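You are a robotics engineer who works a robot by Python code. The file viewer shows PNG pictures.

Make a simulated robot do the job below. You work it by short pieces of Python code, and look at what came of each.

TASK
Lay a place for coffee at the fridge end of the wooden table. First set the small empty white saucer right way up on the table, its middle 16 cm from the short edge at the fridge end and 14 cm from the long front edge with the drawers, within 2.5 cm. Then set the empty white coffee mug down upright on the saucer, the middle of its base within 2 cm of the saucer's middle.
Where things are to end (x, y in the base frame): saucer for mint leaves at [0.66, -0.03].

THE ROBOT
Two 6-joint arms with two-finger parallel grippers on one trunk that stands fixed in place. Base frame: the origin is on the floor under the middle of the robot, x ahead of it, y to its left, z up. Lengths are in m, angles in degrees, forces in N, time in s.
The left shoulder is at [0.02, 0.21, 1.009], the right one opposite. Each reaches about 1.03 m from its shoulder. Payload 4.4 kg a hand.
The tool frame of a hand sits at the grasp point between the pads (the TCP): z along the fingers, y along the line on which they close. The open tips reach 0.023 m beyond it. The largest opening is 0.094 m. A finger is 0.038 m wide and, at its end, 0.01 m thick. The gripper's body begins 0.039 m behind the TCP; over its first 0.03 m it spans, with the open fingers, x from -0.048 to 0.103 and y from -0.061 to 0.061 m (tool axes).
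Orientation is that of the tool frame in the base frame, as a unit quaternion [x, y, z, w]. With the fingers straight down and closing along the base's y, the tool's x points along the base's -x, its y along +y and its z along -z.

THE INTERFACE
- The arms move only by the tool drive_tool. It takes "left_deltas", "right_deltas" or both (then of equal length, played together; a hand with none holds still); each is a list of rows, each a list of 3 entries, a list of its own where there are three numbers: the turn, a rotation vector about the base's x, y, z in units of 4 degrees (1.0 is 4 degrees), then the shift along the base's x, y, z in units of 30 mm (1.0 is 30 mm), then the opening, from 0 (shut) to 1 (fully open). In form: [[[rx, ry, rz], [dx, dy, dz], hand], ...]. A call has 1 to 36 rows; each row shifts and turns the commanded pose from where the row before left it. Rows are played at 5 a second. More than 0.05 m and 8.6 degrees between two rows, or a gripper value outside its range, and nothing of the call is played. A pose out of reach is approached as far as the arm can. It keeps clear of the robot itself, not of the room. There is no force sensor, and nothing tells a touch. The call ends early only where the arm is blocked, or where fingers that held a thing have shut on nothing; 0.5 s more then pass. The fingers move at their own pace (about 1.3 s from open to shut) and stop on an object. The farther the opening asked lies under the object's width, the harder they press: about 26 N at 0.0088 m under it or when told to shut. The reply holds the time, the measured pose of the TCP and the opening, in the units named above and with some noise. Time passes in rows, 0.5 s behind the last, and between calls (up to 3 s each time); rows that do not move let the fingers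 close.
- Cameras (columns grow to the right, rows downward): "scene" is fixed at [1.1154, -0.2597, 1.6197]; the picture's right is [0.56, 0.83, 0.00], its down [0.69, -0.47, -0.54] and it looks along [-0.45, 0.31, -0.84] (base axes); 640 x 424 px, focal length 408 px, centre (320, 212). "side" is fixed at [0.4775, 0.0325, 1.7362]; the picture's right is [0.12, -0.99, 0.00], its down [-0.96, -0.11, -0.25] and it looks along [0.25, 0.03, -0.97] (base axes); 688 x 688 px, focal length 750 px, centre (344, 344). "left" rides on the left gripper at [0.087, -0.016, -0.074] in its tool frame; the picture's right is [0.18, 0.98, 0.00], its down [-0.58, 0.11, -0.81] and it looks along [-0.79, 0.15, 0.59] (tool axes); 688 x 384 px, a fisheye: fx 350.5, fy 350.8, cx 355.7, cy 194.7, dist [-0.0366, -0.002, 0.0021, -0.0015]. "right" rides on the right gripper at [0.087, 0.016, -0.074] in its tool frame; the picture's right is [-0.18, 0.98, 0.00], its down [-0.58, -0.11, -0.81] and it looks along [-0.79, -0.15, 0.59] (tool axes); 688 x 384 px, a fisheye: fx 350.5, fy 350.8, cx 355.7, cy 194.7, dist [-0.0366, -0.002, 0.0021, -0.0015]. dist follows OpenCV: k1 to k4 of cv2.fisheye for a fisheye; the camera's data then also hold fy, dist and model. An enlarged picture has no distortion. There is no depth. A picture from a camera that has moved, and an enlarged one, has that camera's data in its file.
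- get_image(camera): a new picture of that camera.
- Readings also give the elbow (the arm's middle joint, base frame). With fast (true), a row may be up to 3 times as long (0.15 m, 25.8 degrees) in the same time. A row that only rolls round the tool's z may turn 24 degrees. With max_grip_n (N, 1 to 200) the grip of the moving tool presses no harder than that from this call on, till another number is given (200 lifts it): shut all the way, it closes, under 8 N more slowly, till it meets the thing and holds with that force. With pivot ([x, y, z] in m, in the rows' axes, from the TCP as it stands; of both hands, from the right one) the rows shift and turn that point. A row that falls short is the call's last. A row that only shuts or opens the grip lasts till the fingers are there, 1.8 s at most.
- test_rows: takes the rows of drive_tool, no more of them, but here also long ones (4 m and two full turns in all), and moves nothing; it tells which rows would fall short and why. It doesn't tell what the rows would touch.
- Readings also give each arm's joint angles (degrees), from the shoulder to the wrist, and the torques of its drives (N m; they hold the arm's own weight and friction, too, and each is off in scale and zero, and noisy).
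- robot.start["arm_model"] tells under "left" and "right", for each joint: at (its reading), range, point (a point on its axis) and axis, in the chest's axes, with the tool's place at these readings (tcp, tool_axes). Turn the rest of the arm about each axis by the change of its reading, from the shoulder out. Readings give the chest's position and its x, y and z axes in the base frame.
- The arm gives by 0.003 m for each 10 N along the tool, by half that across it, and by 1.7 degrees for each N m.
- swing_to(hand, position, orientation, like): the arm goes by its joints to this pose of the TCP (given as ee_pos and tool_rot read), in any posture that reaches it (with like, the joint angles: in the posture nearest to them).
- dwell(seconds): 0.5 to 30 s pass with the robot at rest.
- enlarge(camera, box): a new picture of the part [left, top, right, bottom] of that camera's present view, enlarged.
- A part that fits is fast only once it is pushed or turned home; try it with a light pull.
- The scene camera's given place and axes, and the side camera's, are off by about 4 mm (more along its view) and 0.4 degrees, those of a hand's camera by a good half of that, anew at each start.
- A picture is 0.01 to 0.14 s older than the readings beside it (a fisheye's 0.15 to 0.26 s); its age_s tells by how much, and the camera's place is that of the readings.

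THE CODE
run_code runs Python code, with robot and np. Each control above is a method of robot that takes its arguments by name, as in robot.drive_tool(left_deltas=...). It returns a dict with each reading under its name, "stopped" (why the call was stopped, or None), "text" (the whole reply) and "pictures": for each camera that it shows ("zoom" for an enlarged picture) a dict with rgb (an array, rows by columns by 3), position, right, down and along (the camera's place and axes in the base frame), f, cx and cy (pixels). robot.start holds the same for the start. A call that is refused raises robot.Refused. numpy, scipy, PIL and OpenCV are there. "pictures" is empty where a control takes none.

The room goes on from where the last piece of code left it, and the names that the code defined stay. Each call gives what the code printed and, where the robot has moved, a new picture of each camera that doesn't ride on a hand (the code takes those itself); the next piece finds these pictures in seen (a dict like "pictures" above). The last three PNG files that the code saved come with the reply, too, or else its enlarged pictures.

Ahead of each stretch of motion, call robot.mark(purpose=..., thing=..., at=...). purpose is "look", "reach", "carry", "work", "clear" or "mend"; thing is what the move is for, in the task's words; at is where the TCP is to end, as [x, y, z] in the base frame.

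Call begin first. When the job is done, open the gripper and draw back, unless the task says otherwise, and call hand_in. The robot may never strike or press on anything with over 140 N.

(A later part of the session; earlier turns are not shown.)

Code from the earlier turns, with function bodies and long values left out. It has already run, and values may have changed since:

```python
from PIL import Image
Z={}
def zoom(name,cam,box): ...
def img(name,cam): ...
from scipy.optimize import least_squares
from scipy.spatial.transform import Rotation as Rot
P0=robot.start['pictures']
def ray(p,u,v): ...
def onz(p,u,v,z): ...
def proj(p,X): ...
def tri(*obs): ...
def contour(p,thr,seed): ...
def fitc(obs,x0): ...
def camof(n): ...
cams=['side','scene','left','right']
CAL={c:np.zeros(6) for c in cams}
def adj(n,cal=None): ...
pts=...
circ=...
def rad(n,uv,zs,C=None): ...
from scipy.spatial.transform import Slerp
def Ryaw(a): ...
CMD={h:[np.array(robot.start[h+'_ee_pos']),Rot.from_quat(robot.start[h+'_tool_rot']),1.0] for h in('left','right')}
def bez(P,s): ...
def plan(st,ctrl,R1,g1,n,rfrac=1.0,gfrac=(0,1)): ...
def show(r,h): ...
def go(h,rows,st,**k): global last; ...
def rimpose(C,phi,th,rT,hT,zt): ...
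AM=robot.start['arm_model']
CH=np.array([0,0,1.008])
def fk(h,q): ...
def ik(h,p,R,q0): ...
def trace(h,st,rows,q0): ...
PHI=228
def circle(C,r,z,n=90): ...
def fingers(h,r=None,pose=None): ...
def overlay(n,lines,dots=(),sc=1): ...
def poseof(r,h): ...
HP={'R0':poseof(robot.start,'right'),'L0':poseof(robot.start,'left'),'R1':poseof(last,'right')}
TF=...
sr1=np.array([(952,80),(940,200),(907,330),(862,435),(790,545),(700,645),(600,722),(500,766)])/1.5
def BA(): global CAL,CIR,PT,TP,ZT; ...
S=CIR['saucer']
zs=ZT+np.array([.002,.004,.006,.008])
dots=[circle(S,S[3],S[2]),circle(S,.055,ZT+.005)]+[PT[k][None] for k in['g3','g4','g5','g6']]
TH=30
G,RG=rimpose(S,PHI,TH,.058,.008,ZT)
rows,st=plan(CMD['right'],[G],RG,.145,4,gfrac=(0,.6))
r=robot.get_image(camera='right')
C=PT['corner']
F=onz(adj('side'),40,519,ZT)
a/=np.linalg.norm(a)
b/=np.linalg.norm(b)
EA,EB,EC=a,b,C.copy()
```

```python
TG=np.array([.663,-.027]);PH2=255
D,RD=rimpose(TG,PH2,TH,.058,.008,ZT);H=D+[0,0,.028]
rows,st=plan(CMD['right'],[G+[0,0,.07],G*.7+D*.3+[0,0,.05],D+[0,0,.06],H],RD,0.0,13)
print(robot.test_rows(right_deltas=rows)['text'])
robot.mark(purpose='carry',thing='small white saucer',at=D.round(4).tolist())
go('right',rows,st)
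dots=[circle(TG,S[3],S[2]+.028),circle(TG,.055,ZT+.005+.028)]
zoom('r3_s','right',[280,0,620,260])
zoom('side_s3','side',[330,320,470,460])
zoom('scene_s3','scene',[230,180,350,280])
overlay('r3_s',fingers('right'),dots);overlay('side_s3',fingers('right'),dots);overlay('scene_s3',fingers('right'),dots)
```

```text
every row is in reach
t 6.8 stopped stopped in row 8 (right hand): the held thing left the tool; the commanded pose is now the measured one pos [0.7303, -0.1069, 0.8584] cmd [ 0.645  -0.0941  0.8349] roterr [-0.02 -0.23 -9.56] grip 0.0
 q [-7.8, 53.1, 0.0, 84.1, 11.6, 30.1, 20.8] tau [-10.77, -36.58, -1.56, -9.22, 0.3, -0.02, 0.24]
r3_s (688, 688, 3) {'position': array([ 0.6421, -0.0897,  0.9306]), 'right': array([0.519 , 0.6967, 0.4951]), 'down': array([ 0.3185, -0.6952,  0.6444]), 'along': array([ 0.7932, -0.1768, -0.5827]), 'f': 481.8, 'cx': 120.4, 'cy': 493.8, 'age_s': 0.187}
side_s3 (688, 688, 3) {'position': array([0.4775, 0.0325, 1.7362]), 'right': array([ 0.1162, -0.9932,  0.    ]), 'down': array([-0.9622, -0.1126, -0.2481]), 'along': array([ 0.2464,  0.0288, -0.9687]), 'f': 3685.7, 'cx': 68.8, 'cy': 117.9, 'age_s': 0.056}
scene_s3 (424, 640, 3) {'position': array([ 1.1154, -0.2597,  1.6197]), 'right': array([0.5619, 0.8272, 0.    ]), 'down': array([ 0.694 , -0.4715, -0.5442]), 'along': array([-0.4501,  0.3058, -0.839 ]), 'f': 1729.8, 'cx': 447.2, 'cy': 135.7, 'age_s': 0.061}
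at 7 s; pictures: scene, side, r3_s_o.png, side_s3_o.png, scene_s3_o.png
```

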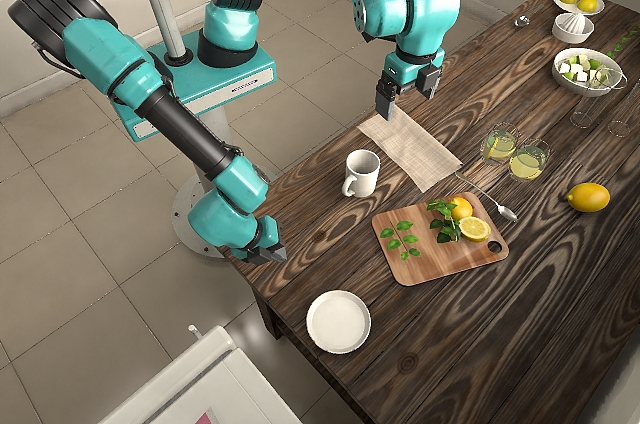

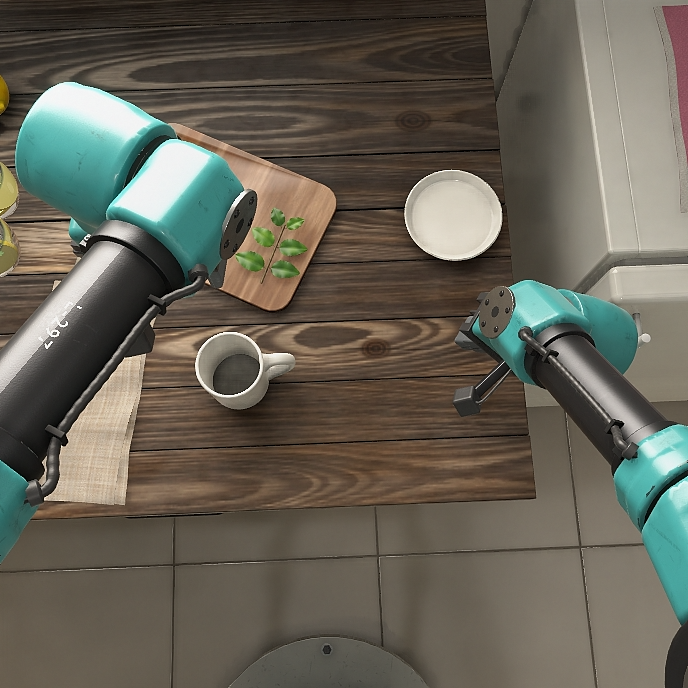

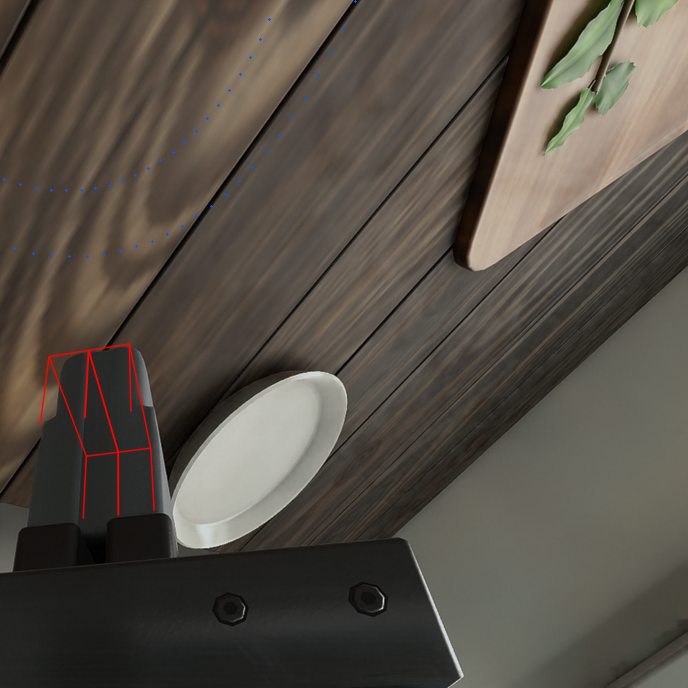

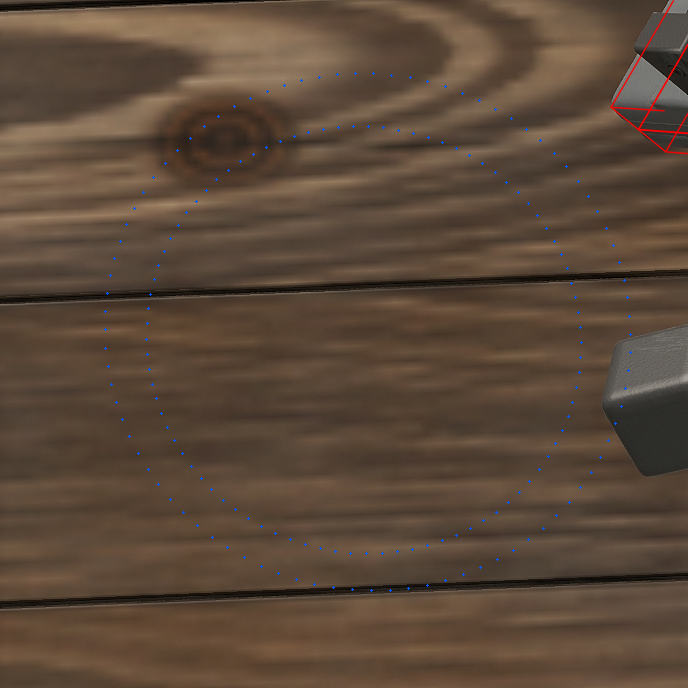

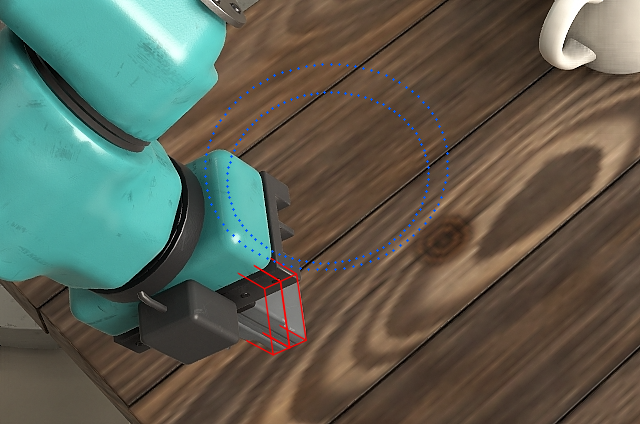

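```python
CMD['right']=[np.array(last['right_ee_pos']),Rot.from_quat(last['right_tool_rot']),0.0]
print(last['text'])
def toolfromcam(n):
    p=Z[n];p0=P0[camof(n)];h=camof(n)
    Rc=np.stack([p['right'],p['down'],p['along']],1);Rc0=np.stack([p0['right'],p0['down'],p0['along']],1)
    Rt0=np.array(AM[h]['tool_axes']).T;t0=np.array(AM[h]['tcp'])+CH
    dR=Rc@Rc0.T
    return np.array(p['position'])+dR@(t0-p0['position']),Rot.from_matrix(dR@Rt0)
for n in['r1_s','r2_s','r3_s']: print(n,toolfromcam(n)[0].round(4))
zoom('side_s4','side',[385,140,525,280]);zoom('scene_s4','scene',[290,275,390,375]);zoom('l_s4','left',[80,35,200,135])
def fit3(obs,x0,r=.0657):
    def res(x):
        n=np.array([x[3],x[4],1.]);n/=np.linalg.norm(n);out=[]
        for nm,uv in obs:
            p=adj(nm)
            for u,v in uv:
                o,d=ray(p,u,v);X=o+d*((x[:3]-o)@n)/(d@n);out.append((np.linalg.norm(X-x[:3])-r)*abs(d@n)**.5)
        return np.array(out)
    s=least_squares(res,list(x0)+[0,0],loss='cauchy',f_scale=.0004,x_scale=[.001]*3+[.02]*2)
    return s.x[:3].round(4),np.degrees(s.x[3:]).round(1),np.median(abs(s.fun)).round(5)
def cs(a,b,c):
    return [(a,contour(Z[a],110,(300,300))[::15]),(b,contour(Z[b],140,(350,220))[::10]),(c,contour(Z[c],135,(400,400))[::12])]
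print('start',fit3(cs('side_saucer','scene_saucer','l_saucer'),S[:3]))
print('held',fit3(cs('side_s2','scene_s2','l_s2'),S[:3]))
print('now',fit3(cs('side_s4','scene_s4','l_s4'),S[:3]-[.006,0,0]))
def crop(n,box,sc,out):
    Image.fromarray(np.asarray(Z[n]['rgb']).astype(np.uint8)).crop(box).resize((int((box[2]-box[0])*sc),int((box[3]-box[1])*sc)),Image.BICUBIC).point(lambda v:255*(v/255)**.6).save(out+'.png')
crop('r2_s',(0,290,240,580),3.5,'a');crop('r3_s',(0,290,240,580),3.5,'b');crop('side_s2',(360,400,520,570),5,'c')
```

```text
t: 6.8
left_ee_pos: [0.7041, 0.223, 1.0914]
left_tool_rot: [0.002, 1.0, -0.001, -0.001]
left_grip_width: 0.0939
left_joint angles: [-11.9, 38.1, 0.0, 76.3, -20.6, 71.0, 19.6]
left_joint torques: [-7.09, -26.34, -3.39, -13.51, -1.79, -0.13, 0.03]
left_elbow: [0.3357, 0.2643, 1.3513]
right_ee_pos: [0.7303, -0.1069, 0.8584]
right_tool_rot: [0.205, 0.944, 0.253, 0.057]
right_grip_width: 0.0
right_joint angles: [-7.8, 53.1, 0.0, 84.1, 11.6, 30.1, 20.8]
right_joint torques: [-10.77, -36.58, -1.56, -9.22, 0.3, -0.02, 0.24]
right_elbow: [0.4147, -0.2428, 1.262]
right joints allow a turn about the tool's z of: [150.0, -190.0]
chest position: [0.0011, -0.0002, 1.0081]
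chest axes: [[1.0, 0.0, -0.0001], [0.0, 1.0, 0.0], [0.0001, 0.0, 1.0]]
stopped in row 8 (right hand): the held thing left the tool; the commanded pose is now the measured one
r1_s [ 0.8662 -0.136   0.8299]
r2_s [ 0.8729 -0.1259  0.807 ]
r3_s [ 0.7315 -0.1052  0.8592]
side_s4 (688, 688, 3) {'position': array([0.4775, 0.0325, 1.7362]), 'right': array([ 0.1162, -0.9932,  0.    ]), 'down': array([-0.9622, -0.1126, -0.2481]), 'along': array([ 0.2464,  0.0288, -0.9687]), 'f': 3685.7, 'cx': -201.5, 'cy': 1002.5, 'age_s': 0.056}
scene_s4 (424, 640, 3) {'position': array([ 1.1154, -0.2597,  1.6197]), 'right': array([0.5619, 0.8272, 0.    ]), 'down': array([ 0.694 , -0.4715, -0.5442]), 'along': array([-0.4501,  0.3058, -0.839 ]), 'f': 1729.8, 'cx': 235.2, 'cy': -267.1, 'age_s': 0.061}
l_s4 (688, 688, 3) {'position': array([0.6174, 0.207 , 1.1661]), 'right': array([-0.1841,  0.9829, -0.0014]), 'down': array([0.5819, 0.1101, 0.8057]), 'along': array([ 0.7922,  0.1474, -0.5922]), 'f': 983.3, 'cx': 1165.4, 'cy': 772.9, 'age_s': 0.243}
start (array([ 0.9175, -0.0739,  0.7961]), array([-0.1,  0.2]), np.float64(0.00011))
held (array([ 0.918 , -0.075 ,  0.7985]), array([-1.2, -1.9]), np.float64(0.00018))
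now (array([ 0.9107, -0.0718,  0.796 ]), array([-0.2,  0.1]), np.float64(0.00012))
at 7 s; pictures: a.png, b.png, c.png
```

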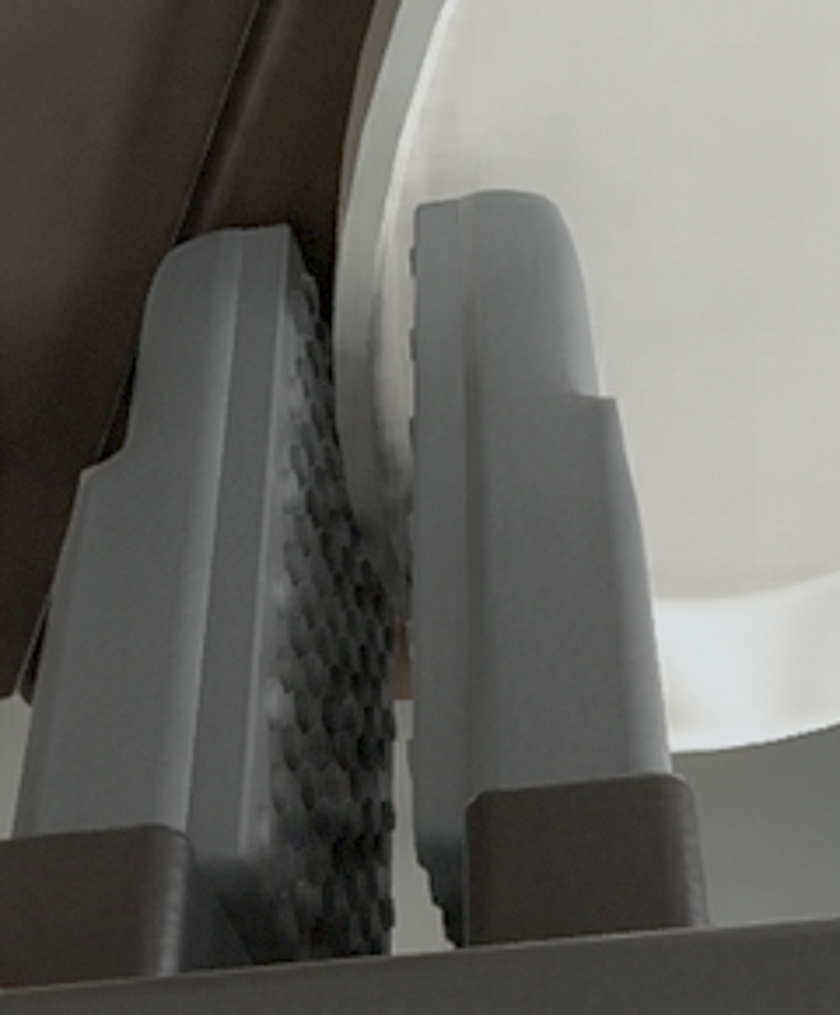

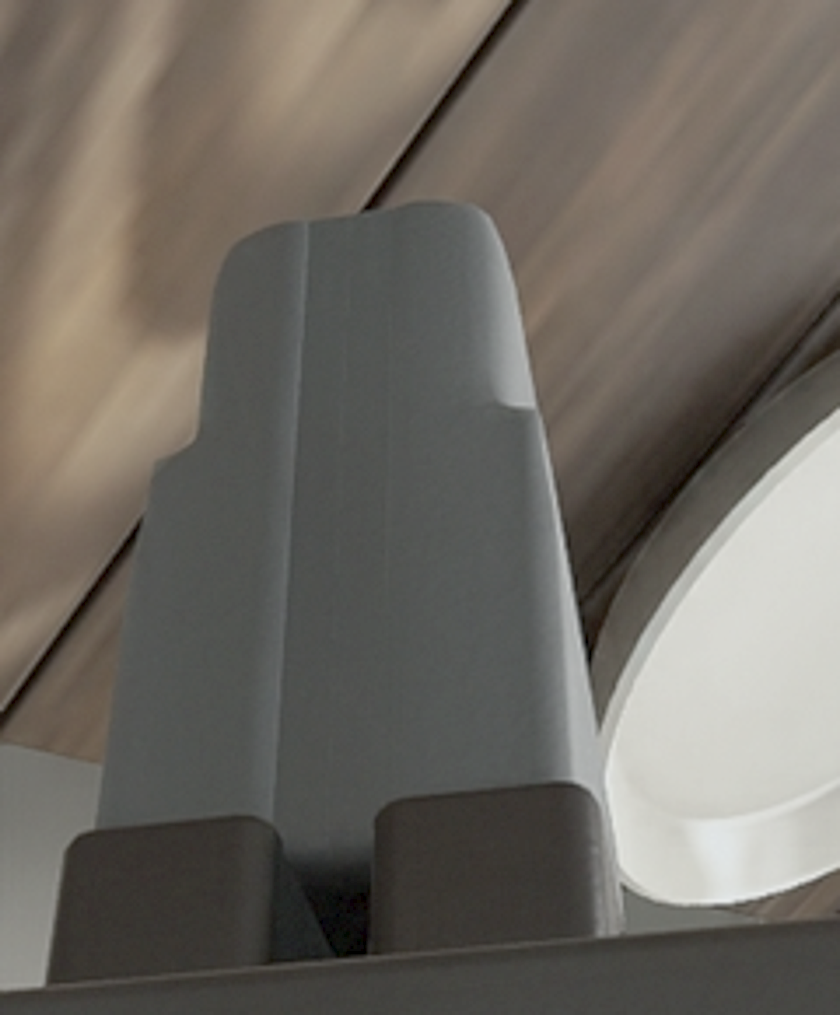

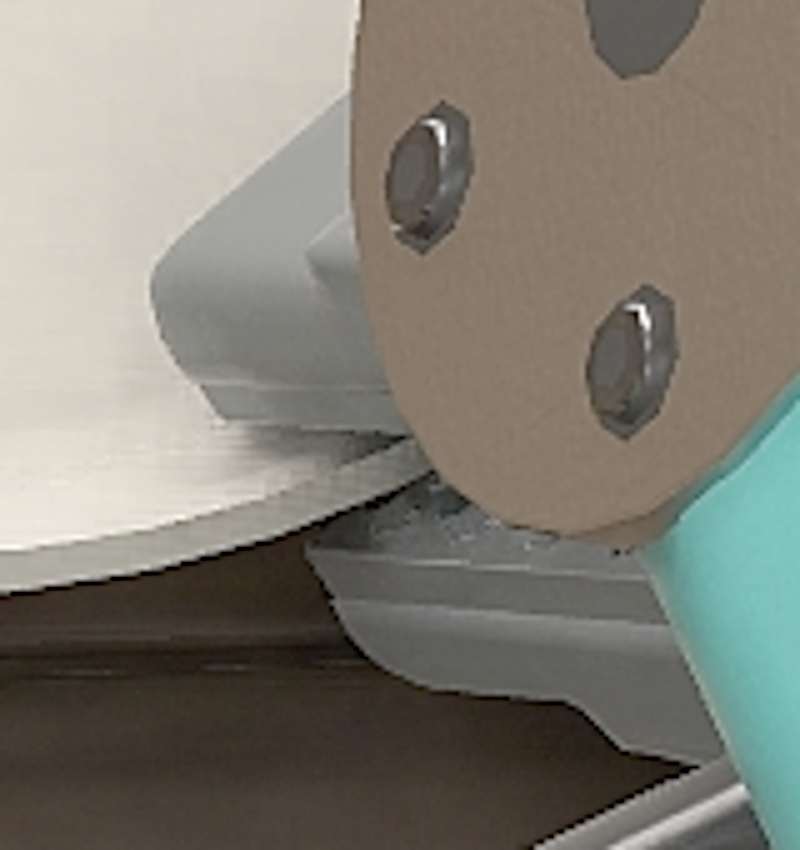

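```python
S=np.array([.9108,-.0719,.7962,.0657])
for q in ([-5.2,68.2,0,53.3,1.1,39.3,43.4],[-5.2,70.8,0,51.6,1.8,37.8,42.6],last['right_joint angles']): print('fk',fk('right',q)[0].round(4))
# pad corners during first pinch, from side + left cameras and side+scene
def camintool(n,pose):
    p=adj(n);t,R,_=pose;return R.inv().apply(p['position']-t),[R.inv().apply(p[k]) for k in('right','down','along')]
CT={'right':camintool('r1_s',HP['R1']),'left':camintool('l0_scr',HP['L0'])}
def camat(n,t,R):
    q=dict(Z[n]);c=CT[camof(n)];q['position']=t+R.apply(c[0]);q['right'],q['down'],q['along']=[R.apply(v) for v in c[1]];return q
# solve hand translation from table joints seen by the hand camera
def handfix(n,t,R,obs,lines=()):
    def res(x):
        p=camat(n,t+x[:3],Rot.from_rotvec(x[3:])*R);r=list(x[:3]/.002)+list(x[3:]/.003)
        for k,u,v in obs:
            o,d=ray(p,u,v);X=PT[k];r+=list(((X-o)-d*((X-o)@d))/.0005)
        for k,u,v in lines: r.append((onz(p,u,v,ZT)-PT[k])@EB/.0006)
        return np.array(r)
    s=least_squares(res,np.zeros(6),x_scale=.001);return (t+s.x[:3]).round(4),np.degrees(s.x[3:]).round(2),np.std(s.fun)
print(handfix('r2_s',G,RG,[('g6',308,485)],[('g4',178,3),('g4',62,350),('g5',535,3),('g6',661,3)]),G)
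zoom('side_f3','side',[430,300,510,380]);zoom('scene_f3','scene',[235,225,305,280]);zoom('l_f3','left',[40,0,200,100])
for n in('side_f3','scene_f3','l_f3'): overlay(n,fingers('right'))
```

```text
fk [ 0.8669 -0.1362  0.8313]
fk [ 0.8712 -0.1257  0.8075]
fk [ 0.7306 -0.1061  0.8574]
(array([ 0.8725, -0.1292,  0.8001]), array([ 0.26, -1.03,  0.23]), np.float64(8.176281487474853)) [ 0.871148   -0.12561434  0.80688793]
side_f3 (688, 688, 3) {'position': array([0.4775, 0.0325, 1.7362]), 'right': array([ 0.1162, -0.9932,  0.    ]), 'down': array([-0.9622, -0.1126, -0.2481]), 'along': array([ 0.2464,  0.0288, -0.9687]), 'f': 6449.9, 'cx': -739.6, 'cy': 378.4, 'age_s': 0.056}
scene_f3 (424, 640, 3) {'position': array([ 1.1154, -0.2597,  1.6197]), 'right': array([0.5619, 0.8272, 0.    ]), 'down': array([ 0.694 , -0.4715, -0.5442]), 'along': array([-0.4501,  0.3058, -0.839 ]), 'f': 3145.1, 'cx': 705.5, 'cy': -100.2, 'age_s': 0.061}
l_f3 (688, 688, 3) {'position': array([0.6174, 0.207 , 1.1661]), 'right': array([-0.1841,  0.9829, -0.0014]), 'down': array([0.5819, 0.1101, 0.8057]), 'along': array([ 0.7922,  0.1474, -0.5922]), 'f': 562.0, 'cx': 966.1, 'cy': 726.1, 'age_s': 0.243}
at 7 s; pictures: side_f3_o.png, scene_f3_o.png, l_f3_o.png
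```

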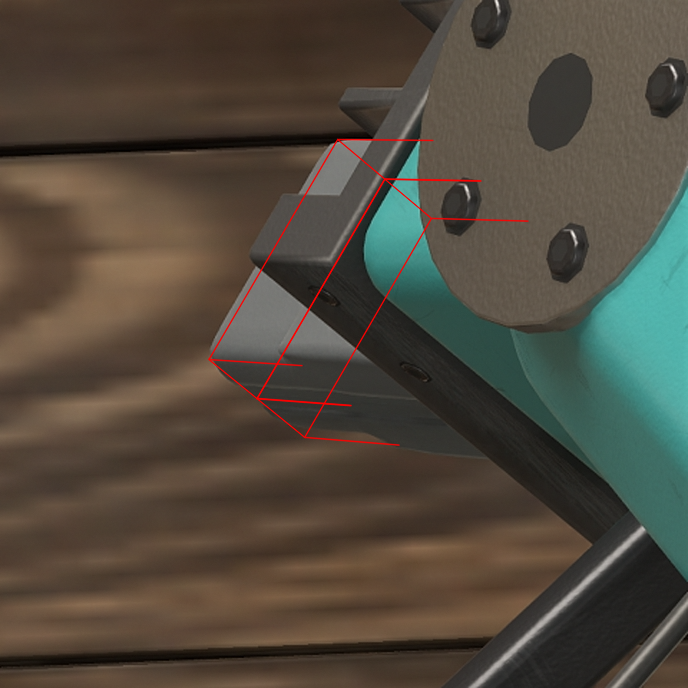

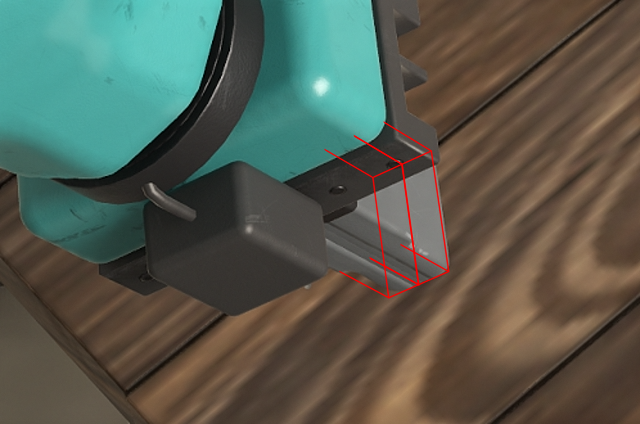

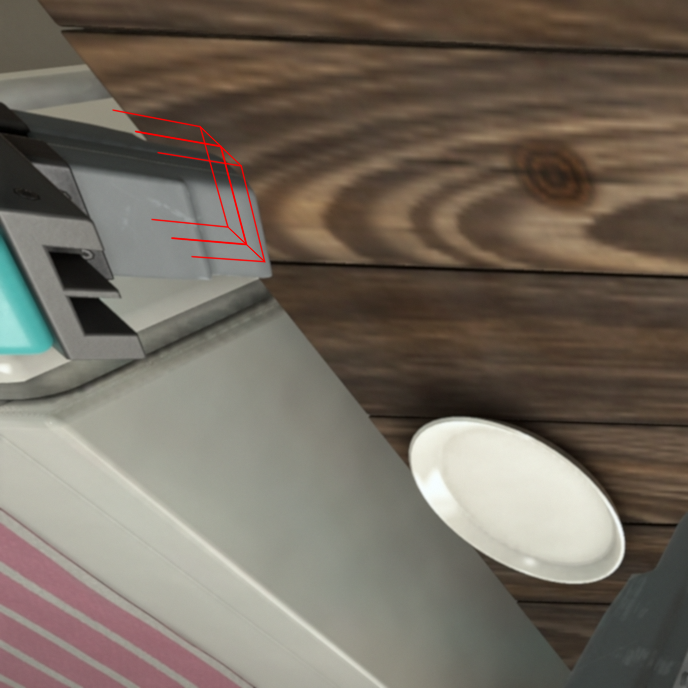

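```python
p=camat('r2_s',G,RG)
print(p['position'],adj('r2_s')['position'],p['along'],adj('r2_s')['along'])
print(proj(p,PT['g6']))
for u,v in[(178,3),(62,350),(535,3),(661,3),(500,220),(308,485)]:
    X=onz(p,u,v,ZT);print(X.round(4),((X-EC)@EB).round(4),((onz(adj('r2_s'),u,v,ZT)-EC)@EB).round(4))
print({k:((PT[k]-EC)@EB).round(4) for k in['g3','g4','g5','g6']})
for u,v in[(0,595),(250,583),(618,572),(0,337),(105,333),(0,68),(300,57),(565,48)]:
    X=onz(adj('side_saucer'),u,v,ZT);print('side',((X-EC)@EA).round(4),((X-EC)@EB).round(4))
Image.fromarray(np.asarray(Z['r2_s']['rgb']).astype(np.uint8)).point(lambda v:255*(v/255)**.6).save('a.png')
```

```text
[ 0.79001498 -0.08183586  0.87977643] [ 0.79164098 -0.08095349  0.88092819] [ 0.70180686 -0.40384588 -0.58674084] [ 0.70205369 -0.40627688 -0.58490875]
[[300.42742709 485.5429557 ]]
[ 0.8485 -0.045   0.779 ] 0.3195 0.3223
[ 0.8606 -0.1105  0.779 ] 0.3213 0.324
[0.9393 0.0181 0.779 ] 0.4191 0.4233
[0.9944 0.0564 0.779 ] 0.4795 0.4848
[ 1.0053 -0.005   0.779 ] 0.4807 0.486
[ 1.0319 -0.1295  0.779 ] 0.4876 0.4931
{'g3': np.float64(0.2387), 'g4': np.float64(0.32), 'g5': np.float64(0.3971), 'g6': np.float64(0.4794)}
side 0.1704 0.3207
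side 0.1017 0.3213
side 0.0004 0.3203
side 0.1662 0.3971
side 0.1369 0.3971
side 0.1617 0.4799
side 0.076 0.4798
side 0.0002 0.4796
at 7 s; pictures: a.png
```

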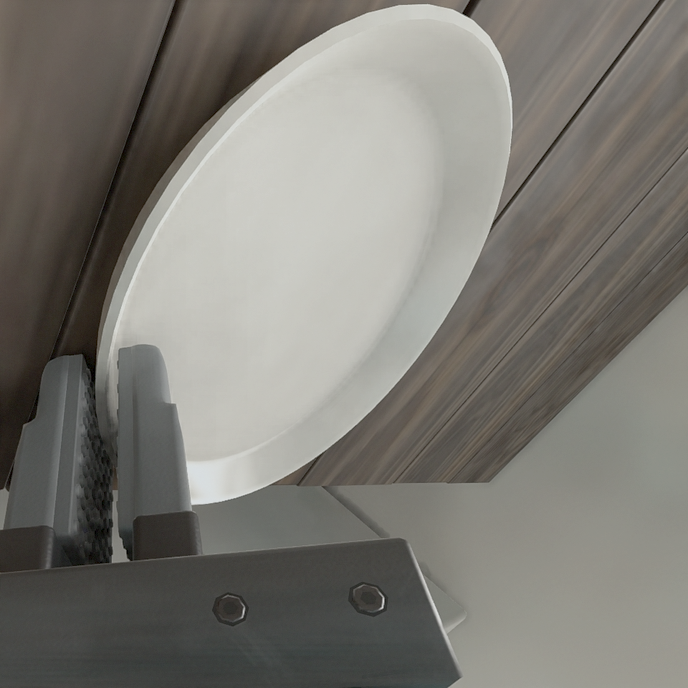

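```python
def path(st,Q,R1,n,gs,rfrac=1.0,ease=None):
    p,R,g=st;Q=np.array(Q);sl=Slerp([0,1],Rot.concatenate([R,R1]));rows=[];pp,Rp=p,R
    L=np.r_[0,np.cumsum(np.linalg.norm(np.diff(Q,axis=0),axis=1)+1e-10)]
    ease=ease or (lambda t:t*t*(3-2*t))
    for i in range(1,n+1):
        t=i/n;q=np.array([np.interp(ease(t)*L[-1],L,Q[:,k]) for k in range(3)])
        tr=min(1,t/rfrac);Rq=sl(tr*tr*(3-2*tr));gg=gs[i-1] if hasattr(gs,'__len__') else gs
        rows.append([(np.degrees((Rq*Rp.inv()).as_rotvec())/4).tolist(),((q-pp)/.03).tolist(),float(gg)]);pp,Rp=q,Rq
    return rows,[pp,Rp,gg]
def B(*P): return [bez(P,s) for s in np.linspace(0,1,80)]
mj=lambda t:t**3*(10-15*t+6*t*t)
CMD['right'][0]=np.array([.7305,-.1065,.858])
PHI=226
G,RG=rimpose(S,PHI,26,.0552,.005,ZT);zt_=RG.apply([0,0,1]);PRE=G-.028*zt_
p0=CMD['right'][0]
rows,st=path(CMD['right'],B(p0,PRE-.04*zt_,PRE)+[G],RG,12,[.19]*9+[.14]*3,rfrac=.65,ease=mj)
print(robot.test_rows(right_deltas=rows)['text'])
rows.append([[0,0,0],[0,0,0],0.0]);st[2]=0.0
robot.mark(purpose='mend',thing='small white saucer',at=G.round(4).tolist())
go('right',rows,st);print('fk',fk('right',last['right_joint angles'])[0].round(4))
zoom('side_s5','side',[390,150,530,290]);zoom('scene_s5','scene',[270,270,390,370]);zoom('l_s5','left',[80,35,200,135]);zoom('r5_s','right',[280,0,620,260])
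print('held',fit3(cs('side_s5','scene_s5','l_s5'),S[:3]))
zoom('r5_f','right',[290,70,410,190])
```

```text
every row is in reach
t 9.8 stopped None pos [0.8653, -0.117, 0.8085] cmd [ 0.8655 -0.1189  0.8046] roterr [ 0.03 -0.01  0.14] grip 0.0069
 q [-6.5, 70.9, 0.0, 52.8, -4.1, 38.9, 50.1] tau [-12.1, -39.45, -1.51, -9.82, 0.15, -0.12, 0.24]
fk [ 0.8656 -0.1172  0.8059]
side_s5 (688, 688, 3) {'position': array([0.4775, 0.0325, 1.7362]), 'right': array([ 0.1162, -0.9932,  0.    ]), 'down': array([-0.9622, -0.1126, -0.2481]), 'along': array([ 0.2464,  0.0288, -0.9687]), 'f': 3685.7, 'cx': -226.1, 'cy': 953.4, 'age_s': 0.111}
scene_s5 (424, 640, 3) {'position': array([ 1.1154, -0.2597,  1.6197]), 'right': array([0.5619, 0.8272, 0.    ]), 'down': array([ 0.694 , -0.4715, -0.5442]), 'along': array([-0.4501,  0.3058, -0.839 ]), 'f': 1729.8, 'cx': 277.6, 'cy': -245.9, 'age_s': 0.116}
l_s5 (688, 688, 3) {'position': array([0.6173, 0.2071, 1.1662]), 'right': array([-0.1841,  0.9829, -0.0013]), 'down': array([0.5816, 0.1101, 0.806 ]), 'along': array([ 0.7924,  0.1476, -0.5919]), 'f': 983.3, 'cx': 1165.4, 'cy': 772.9, 'age_s': 0.231}
r5_s (688, 688, 3) {'position': array([ 0.7908, -0.07  ,  0.8812]), 'right': array([0.7455, 0.5088, 0.4307]), 'down': array([ 0.106 , -0.7284,  0.6769]), 'along': array([ 0.6581, -0.459 , -0.5969]), 'f': 481.8, 'cx': 120.4, 'cy': 493.8, 'age_s': 0.209}
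held (array([ 0.9133, -0.0696,  0.7961]), array([-0.1,  0.2]), np.float64(0.00023))
r5_f (688, 688, 3) {'position': array([ 0.7908, -0.07  ,  0.8812]), 'right': array([0.7455, 0.5088, 0.4307]), 'down': array([ 0.106 , -0.7284,  0.6769]), 'along': array([ 0.6581, -0.459 , -0.5969]), 'f': 1884.8, 'cx': 377.5, 'cy': 713.2, 'age_s': 0.209}
at 10 s; pictures: scene, side, l_s5.png, r5_s.png, r5_f.png
```

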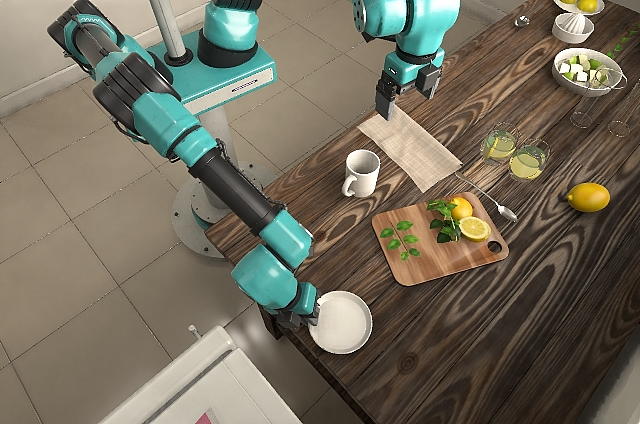

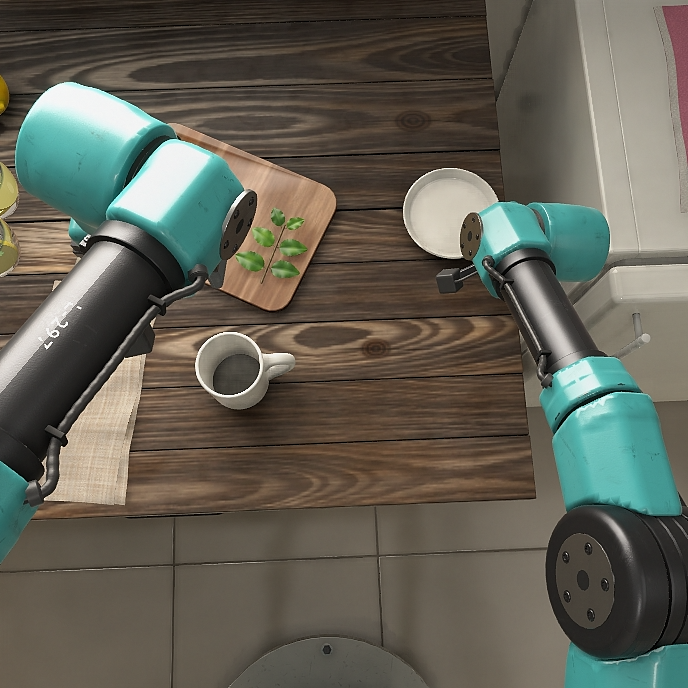

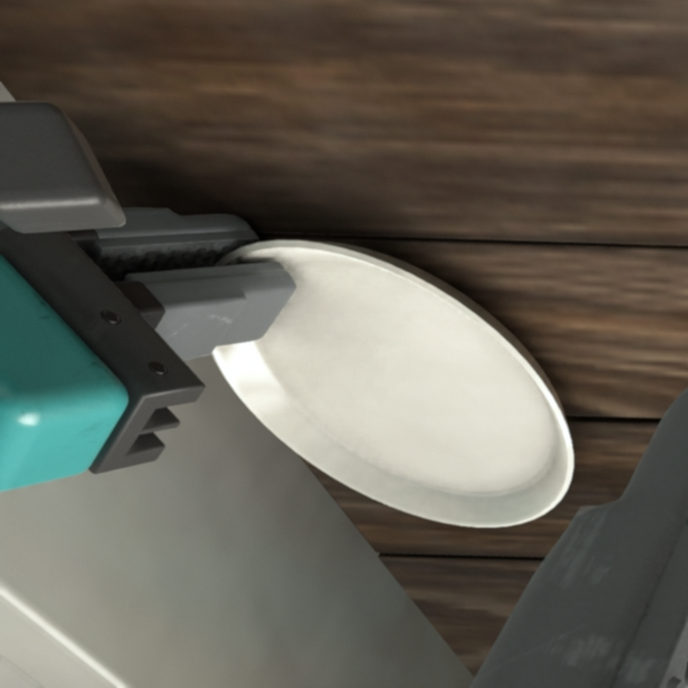

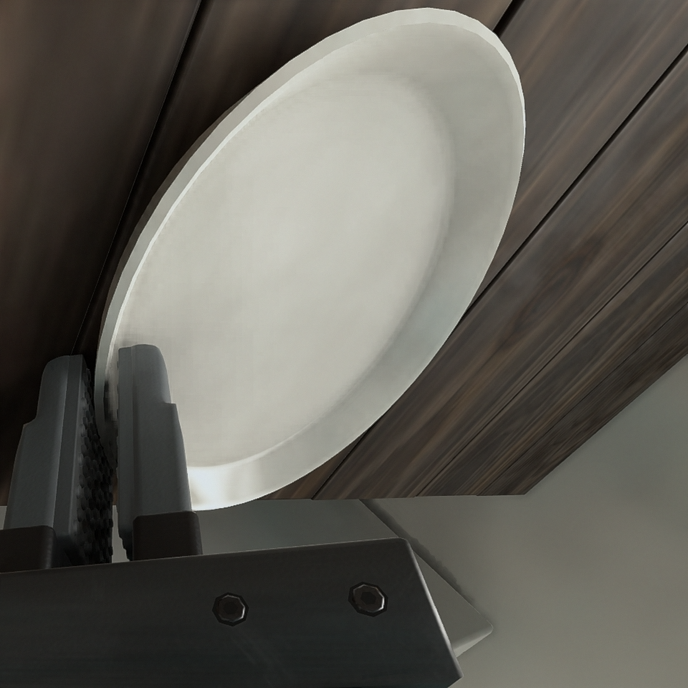

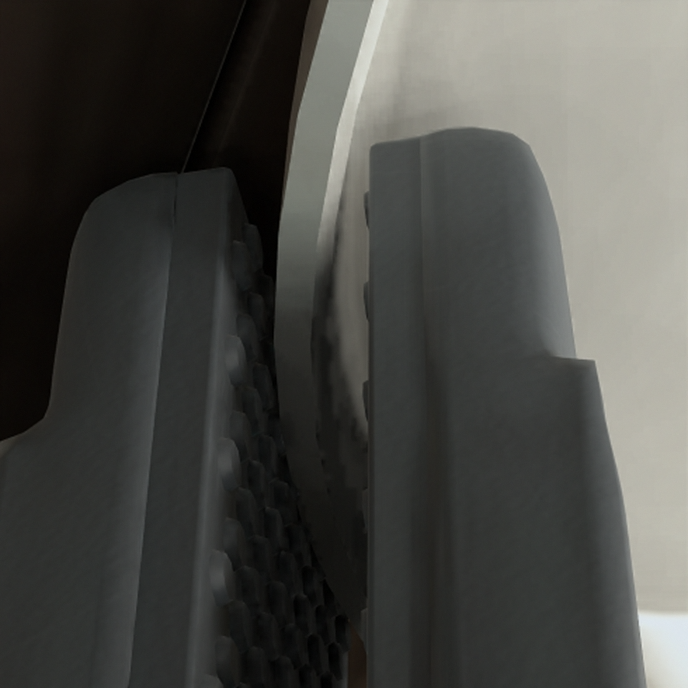

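```python
print(toolfromcam('r5_s')[0])
print(handfix('r5_s',G,RG,[('g6',313,498)],[('g4',205,3),('g4',130,200),('g5',517,3),('g6',686,80),('g6',480,303)]),G)
def sauc_in_tool(n,thr=95,seed=(300,250)):
    c=contour(Z[n],thr,seed)
    far=c[((c[:,0]>215)&(c[:,1]>250))|((c[:,0]>400)&(c[:,1]>110))][::10];near=c[(c[:,1]<300)&(c[:,0]<430)&(c[:,0]+c[:,1]<480)][::10]
    t,R=G,RG;p=camat(n,t,R)
    def res(x):
        nn=np.array([x[3],x[4],1.]);nn/=np.linalg.norm(nn);out=[]
        for uv,r,dh in((far,.0640,.0006),(near,.0660,-.0010)):
            for u,v in uv:
                o,d=ray(p,u,v);cc=x[:3]+dh*nn;X=o+d*((cc-o)@nn)/(d@nn);out.append((np.linalg.norm(X-cc)-r))
        return np.array(out)
    s=least_squares(res,list(S[:3])+[0,0],loss='cauchy',f_scale=.0004,x_scale=[.001]*3+[.02]*2)
    nn=np.array([s.x[3],s.x[4],1.]);nn/=np.linalg.norm(nn);c=R.inv().apply(s.x[:3]-t);nt=R.inv().apply(nn)
    e=np.cross([1,0,0],nt);e/=np.linalg.norm(e);e*=-np.sign(e[1])
    print(n,'centre',c.round(4),'slope',np.degrees(np.arctan2(nt[1],-nt[2])).round(1),'roll',np.degrees(nt[0]).round(1),'rim pt',(c+.065*e).round(4),np.median(abs(s.fun)).round(5))
    return c,nt
sauc_in_tool('r2_s');sauc_in_tool('r5_s')
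a_=np.asarray(Z['r2_s']['rgb']).astype(np.uint8);b_=np.asarray(Z['r5_s']['rgb']).astype(np.uint8)
Image.fromarray(np.stack([a_[...,0],b_[...,1],b_[...,2]],2)).save('a.png')
dots=[circle([.9133,-.0696],S[3],S[2])]
overlay('l_s5',fingers('right',pose=(G,RG,.0069)),dots);overlay('side_s5',fingers('right',pose=(G,RG,.0069)),dots)
```

```text
[ 0.86611941 -0.11789376  0.80791361]
(array([ 0.8693, -0.1184,  0.8051]), array([-1.06,  0.26,  0.32]), np.float64(3.50886092792076)) [ 0.86545094 -0.11886033  0.80464161]
r2_s centre [-0.0021  0.0546  0.0425] slope 27.6 roll -0.8 rim pt [-0.0021 -0.003   0.0123] 8e-05
r5_s centre [-0.0022  0.0552  0.0394] slope 26.0 roll -0.1 rim pt [-0.0022 -0.0032  0.0109] 8e-05
at 10 s; pictures: a.png, l_s5_o.png, side_s5_o.png
```

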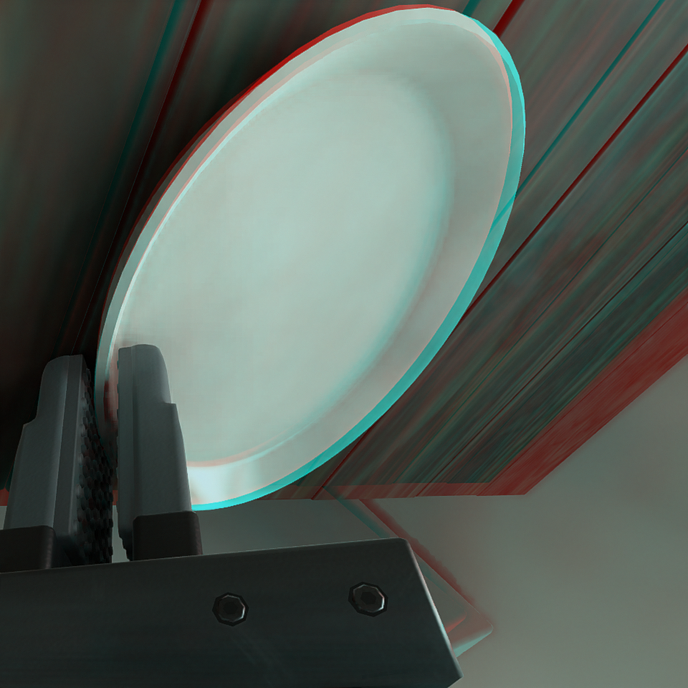

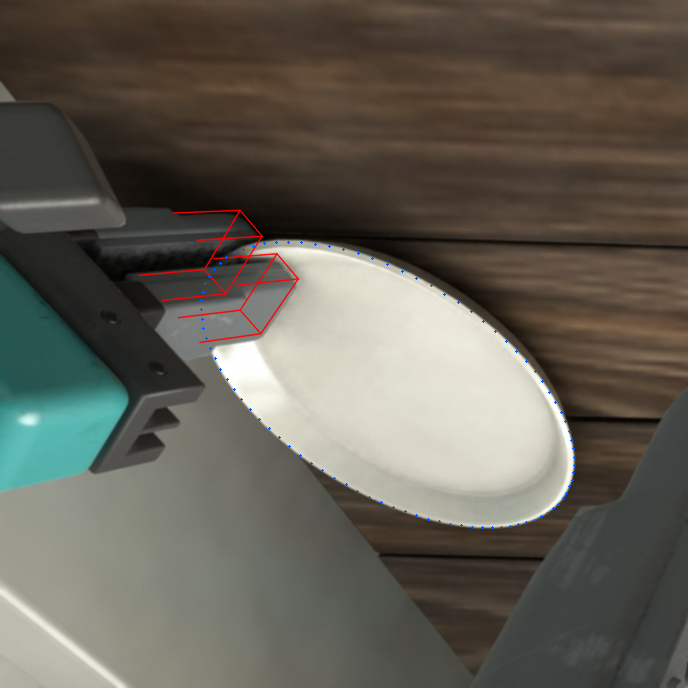

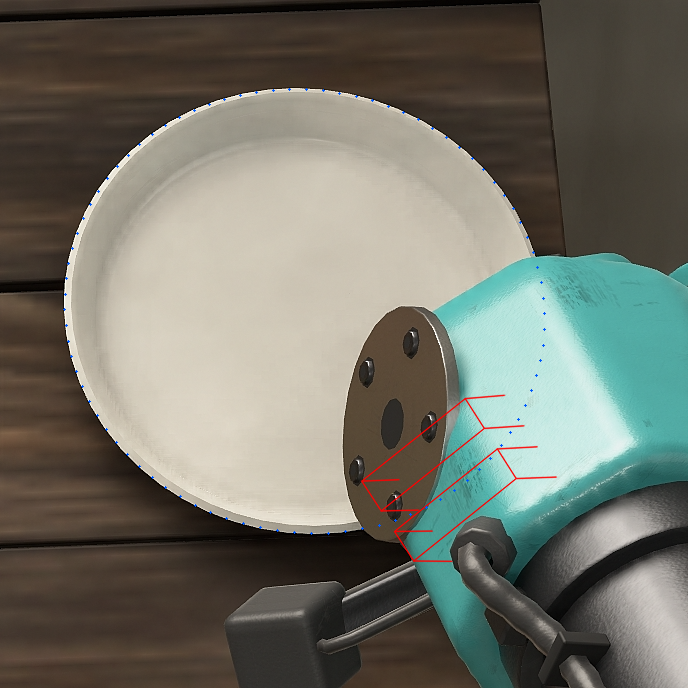

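```python
G1,RG1=rimpose(S,PHI,28.5,.0545,.0115,ZT)
rows,st=path(CMD['right'],[CMD['right'][0],G1],RG1,4,0.0)
robot.mark(purpose='carry',thing='small white saucer',at=D.round(4).tolist())
go('right',rows,st);print('fk',fk('right',last['right_joint angles'])[0].round(4))
zoom('side_s6','side',[390,150,530,290]);zoom('scene_s6','scene',[270,270,390,370]);zoom('l_s6','left',[80,35,200,135]);zoom('r6_s','right',[280,0,620,260])
print('held',fit3(cs('side_s6','scene_s6','l_s6'),S[:3]));sauc_in_tool('r6_s')
zoom('r6_f','right',[290,70,410,190])
```

```text
t 11.1 stopped None pos [0.8662, -0.1186, 0.8105] cmd [ 0.8653 -0.119   0.8107] roterr [ 0.08 -0.07 -0.24] grip 0.0064
 q [-6.2, 69.9, 0.0, 54.3, -1.3, 36.4, 47.9] tau [-13.46, -42.1, -1.45, -10.54, 0.02, -0.34, 0.31]
fk [ 0.8653 -0.1177  0.8099]
side_s6 (688, 688, 3) {'position': array([0.4775, 0.0325, 1.7362]), 'right': array([ 0.1162, -0.9932,  0.    ]), 'down': array([-0.9622, -0.1126, -0.2481]), 'along': array([ 0.2464,  0.0288, -0.9687]), 'f': 3685.7, 'cx': -226.1, 'cy': 953.4, 'age_s': 0.066}
scene_s6 (424, 640, 3) {'position': array([ 1.1154, -0.2597,  1.6197]), 'right': array([0.5619, 0.8272, 0.    ]), 'down': array([ 0.694 , -0.4715, -0.5442]), 'along': array([-0.4501,  0.3058, -0.839 ]), 'f': 1729.8, 'cx': 277.6, 'cy': -245.9, 'age_s': 0.071}
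l_s6 (688, 688, 3) {'position': array([0.6174, 0.207 , 1.1661]), 'right': array([-0.1839,  0.9829, -0.0013]), 'down': array([0.5817, 0.11  , 0.8059]), 'along': array([ 0.7923,  0.1474, -0.592 ]), 'f': 983.3, 'cx': 1165.4, 'cy': 772.9, 'age_s': 0.22}
r6_s (688, 688, 3) {'position': array([ 0.7884, -0.0733,  0.882 ]), 'right': array([0.7353, 0.488 , 0.4703]), 'down': array([ 0.0814, -0.7525,  0.6536]), 'along': array([ 0.6728, -0.4423, -0.593 ]), 'f': 481.8, 'cx': 120.4, 'cy': 493.8, 'age_s': 0.197}
held (array([ 0.9138, -0.0699,  0.801 ]), array([-1.3, -1.2]), np.float64(0.00024))
r6_s centre [-0.0024  0.055   0.0402] slope 26.7 roll -0.1 rim pt [-0.0024 -0.0031  0.0111] 8e-05
r6_f (688, 688, 3) {'position': array([ 0.7884, -0.0733,  0.882 ]), 'right': array([0.7353, 0.488 , 0.4703]), 'down': array([ 0.0814, -0.7525,  0.6536]), 'along': array([ 0.6728, -0.4423, -0.593 ]), 'f': 1884.8, 'cx': 377.5, 'cy': 713.2, 'age_s': 0.197}
at 11 s; pictures: scene, side, l_s6.png, r6_s.png, r6_f.png
```

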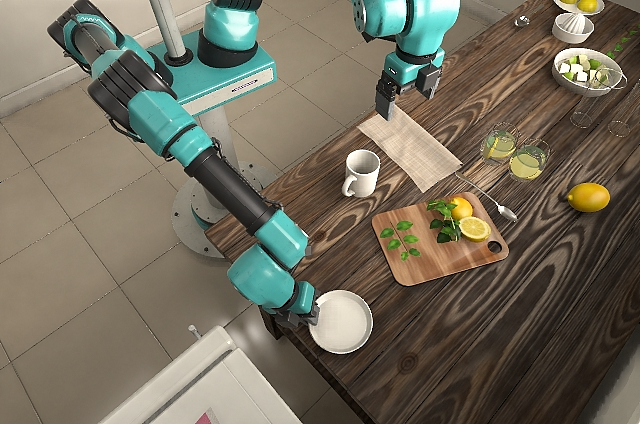

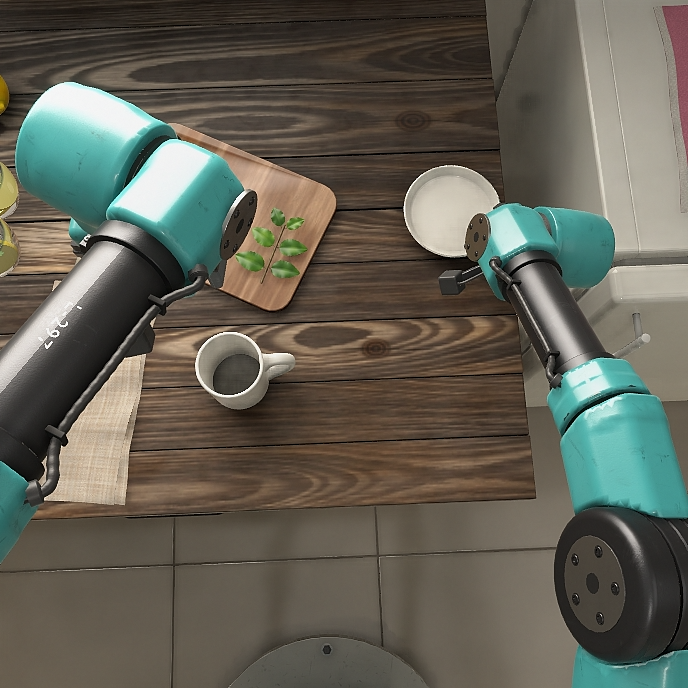

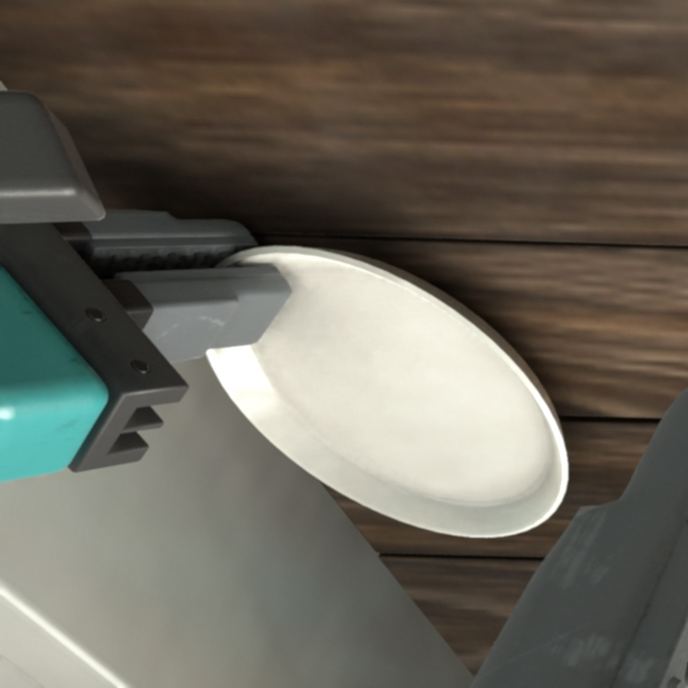

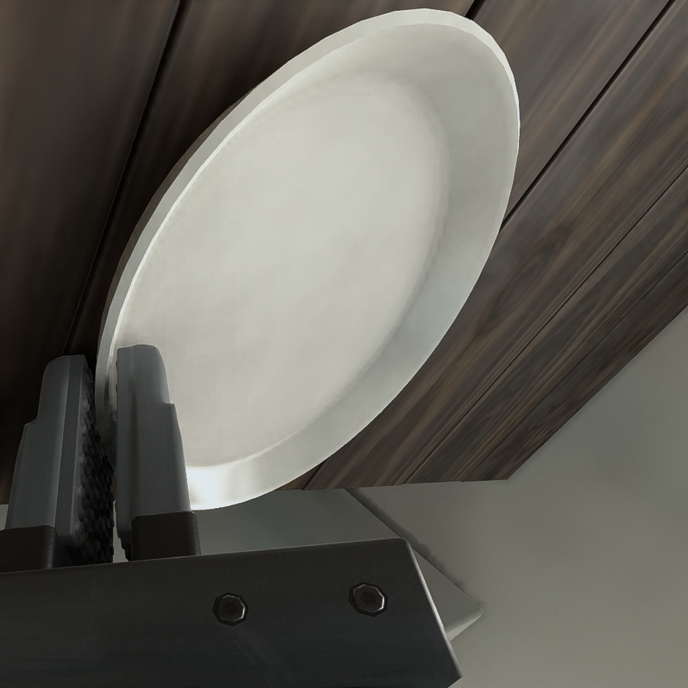

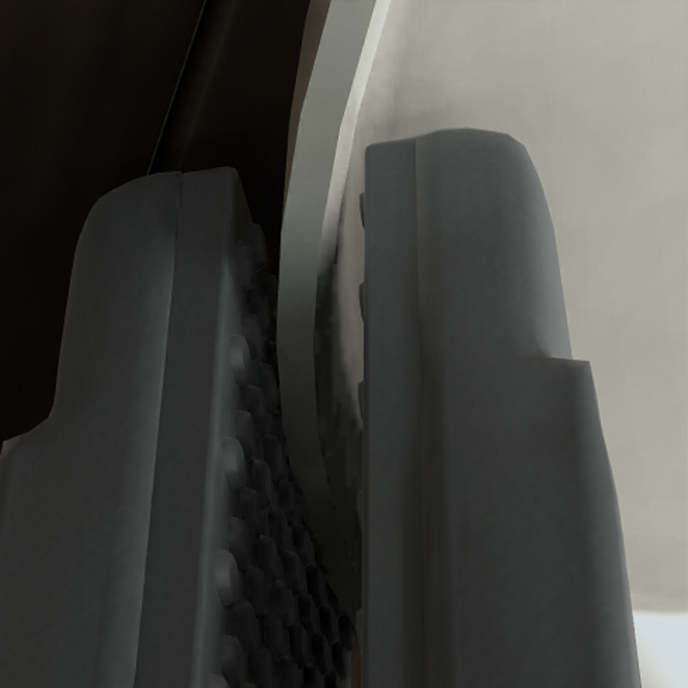

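```python
ct=np.array([-.0024,.055,.0402])
off=np.array([.9138,-.0699,.801])-(G1+RG1.apply(ct));print('off',off.round(4))
_,RD=rimpose(TG,248,26.8,.055,.007,ZT)
D=np.array([TG[0],TG[1],.7962+.0005])-RD.apply(ct)-off
rows,st=path(CMD['right'],B(G1,G1+[-.02,.003,.012],D+[.015,0,.022],D),RD,24,0.0,ease=mj)
t_=robot.test_rows(right_deltas=rows)['text'];print(t_,D)
print(trace('right',CMD['right'],rows,last['right_joint angles'])[[5,11,17,23]].round(0))
assert 'every row' in t_
robot.mark(purpose='carry',thing='small white saucer',at=D.round(4).tolist())
go('right',rows,st);print('fk',fk('right',last['right_joint angles'])[0].round(4))
zoom('r7_s','right',[280,0,620,260]);zoom('side_s7','side',[330,320,470,460]);zoom('scene_s7','scene',[230,180,350,280])
```

```text
off [-0.0001  0.0022 -0.0006]
every row is in reach [ 0.6357396  -0.09062216  0.80838111]
[[ -6.  67.   0.  61.   0.  34.  44.   0.]
 [ -8.  57.   0.  83.   3.  25.  35.   0.]
 [-10.  51.   0.  99.   9.  18.  25.   0.]
 [-10.  51.   0. 102.  11.  17.  19.   0.]]
t 16.3 stopped None pos [0.6383, -0.0891, 0.8077] cmd [ 0.6357 -0.0906  0.8084] roterr [ 0.04 -0.09 -0.06] grip 0.0064
 q [-9.6, 51.2, 0.0, 101.5, 11.5, 17.1, 19.2] tau [-10.43, -33.96, -1.36, -7.73, 0.52, -0.15, 0.18]
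fk [ 0.6375 -0.0889  0.8079]
r7_s (688, 688, 3) {'position': array([ 0.5497, -0.0736,  0.8807]), 'right': array([0.5006, 0.7427, 0.4448]), 'down': array([ 0.3652, -0.647 ,  0.6693]), 'along': array([ 0.7849, -0.1726, -0.5951]), 'f': 481.8, 'cx': 120.4, 'cy': 493.8, 'age_s': 0.205}
side_s7 (688, 688, 3) {'position': array([0.4775, 0.0325, 1.7362]), 'right': array([ 0.1162, -0.9932,  0.    ]), 'down': array([-0.9622, -0.1126, -0.2481]), 'along': array([ 0.2464,  0.0288, -0.9687]), 'f': 3685.7, 'cx': 68.8, 'cy': 117.9, 'age_s': 0.075}
scene_s7 (424, 640, 3) {'position': array([ 1.1154, -0.2597,  1.6197]), 'right': array([0.5619, 0.8272, 0.    ]), 'down': array([ 0.694 , -0.4715, -0.5442]), 'along': array([-0.4501,  0.3058, -0.839 ]), 'f': 1729.8, 'cx': 447.2, 'cy': 135.7, 'age_s': 0.079}
at 16 s; pictures: scene, side, r7_s.png, side_s7.png, scene_s7.png
```

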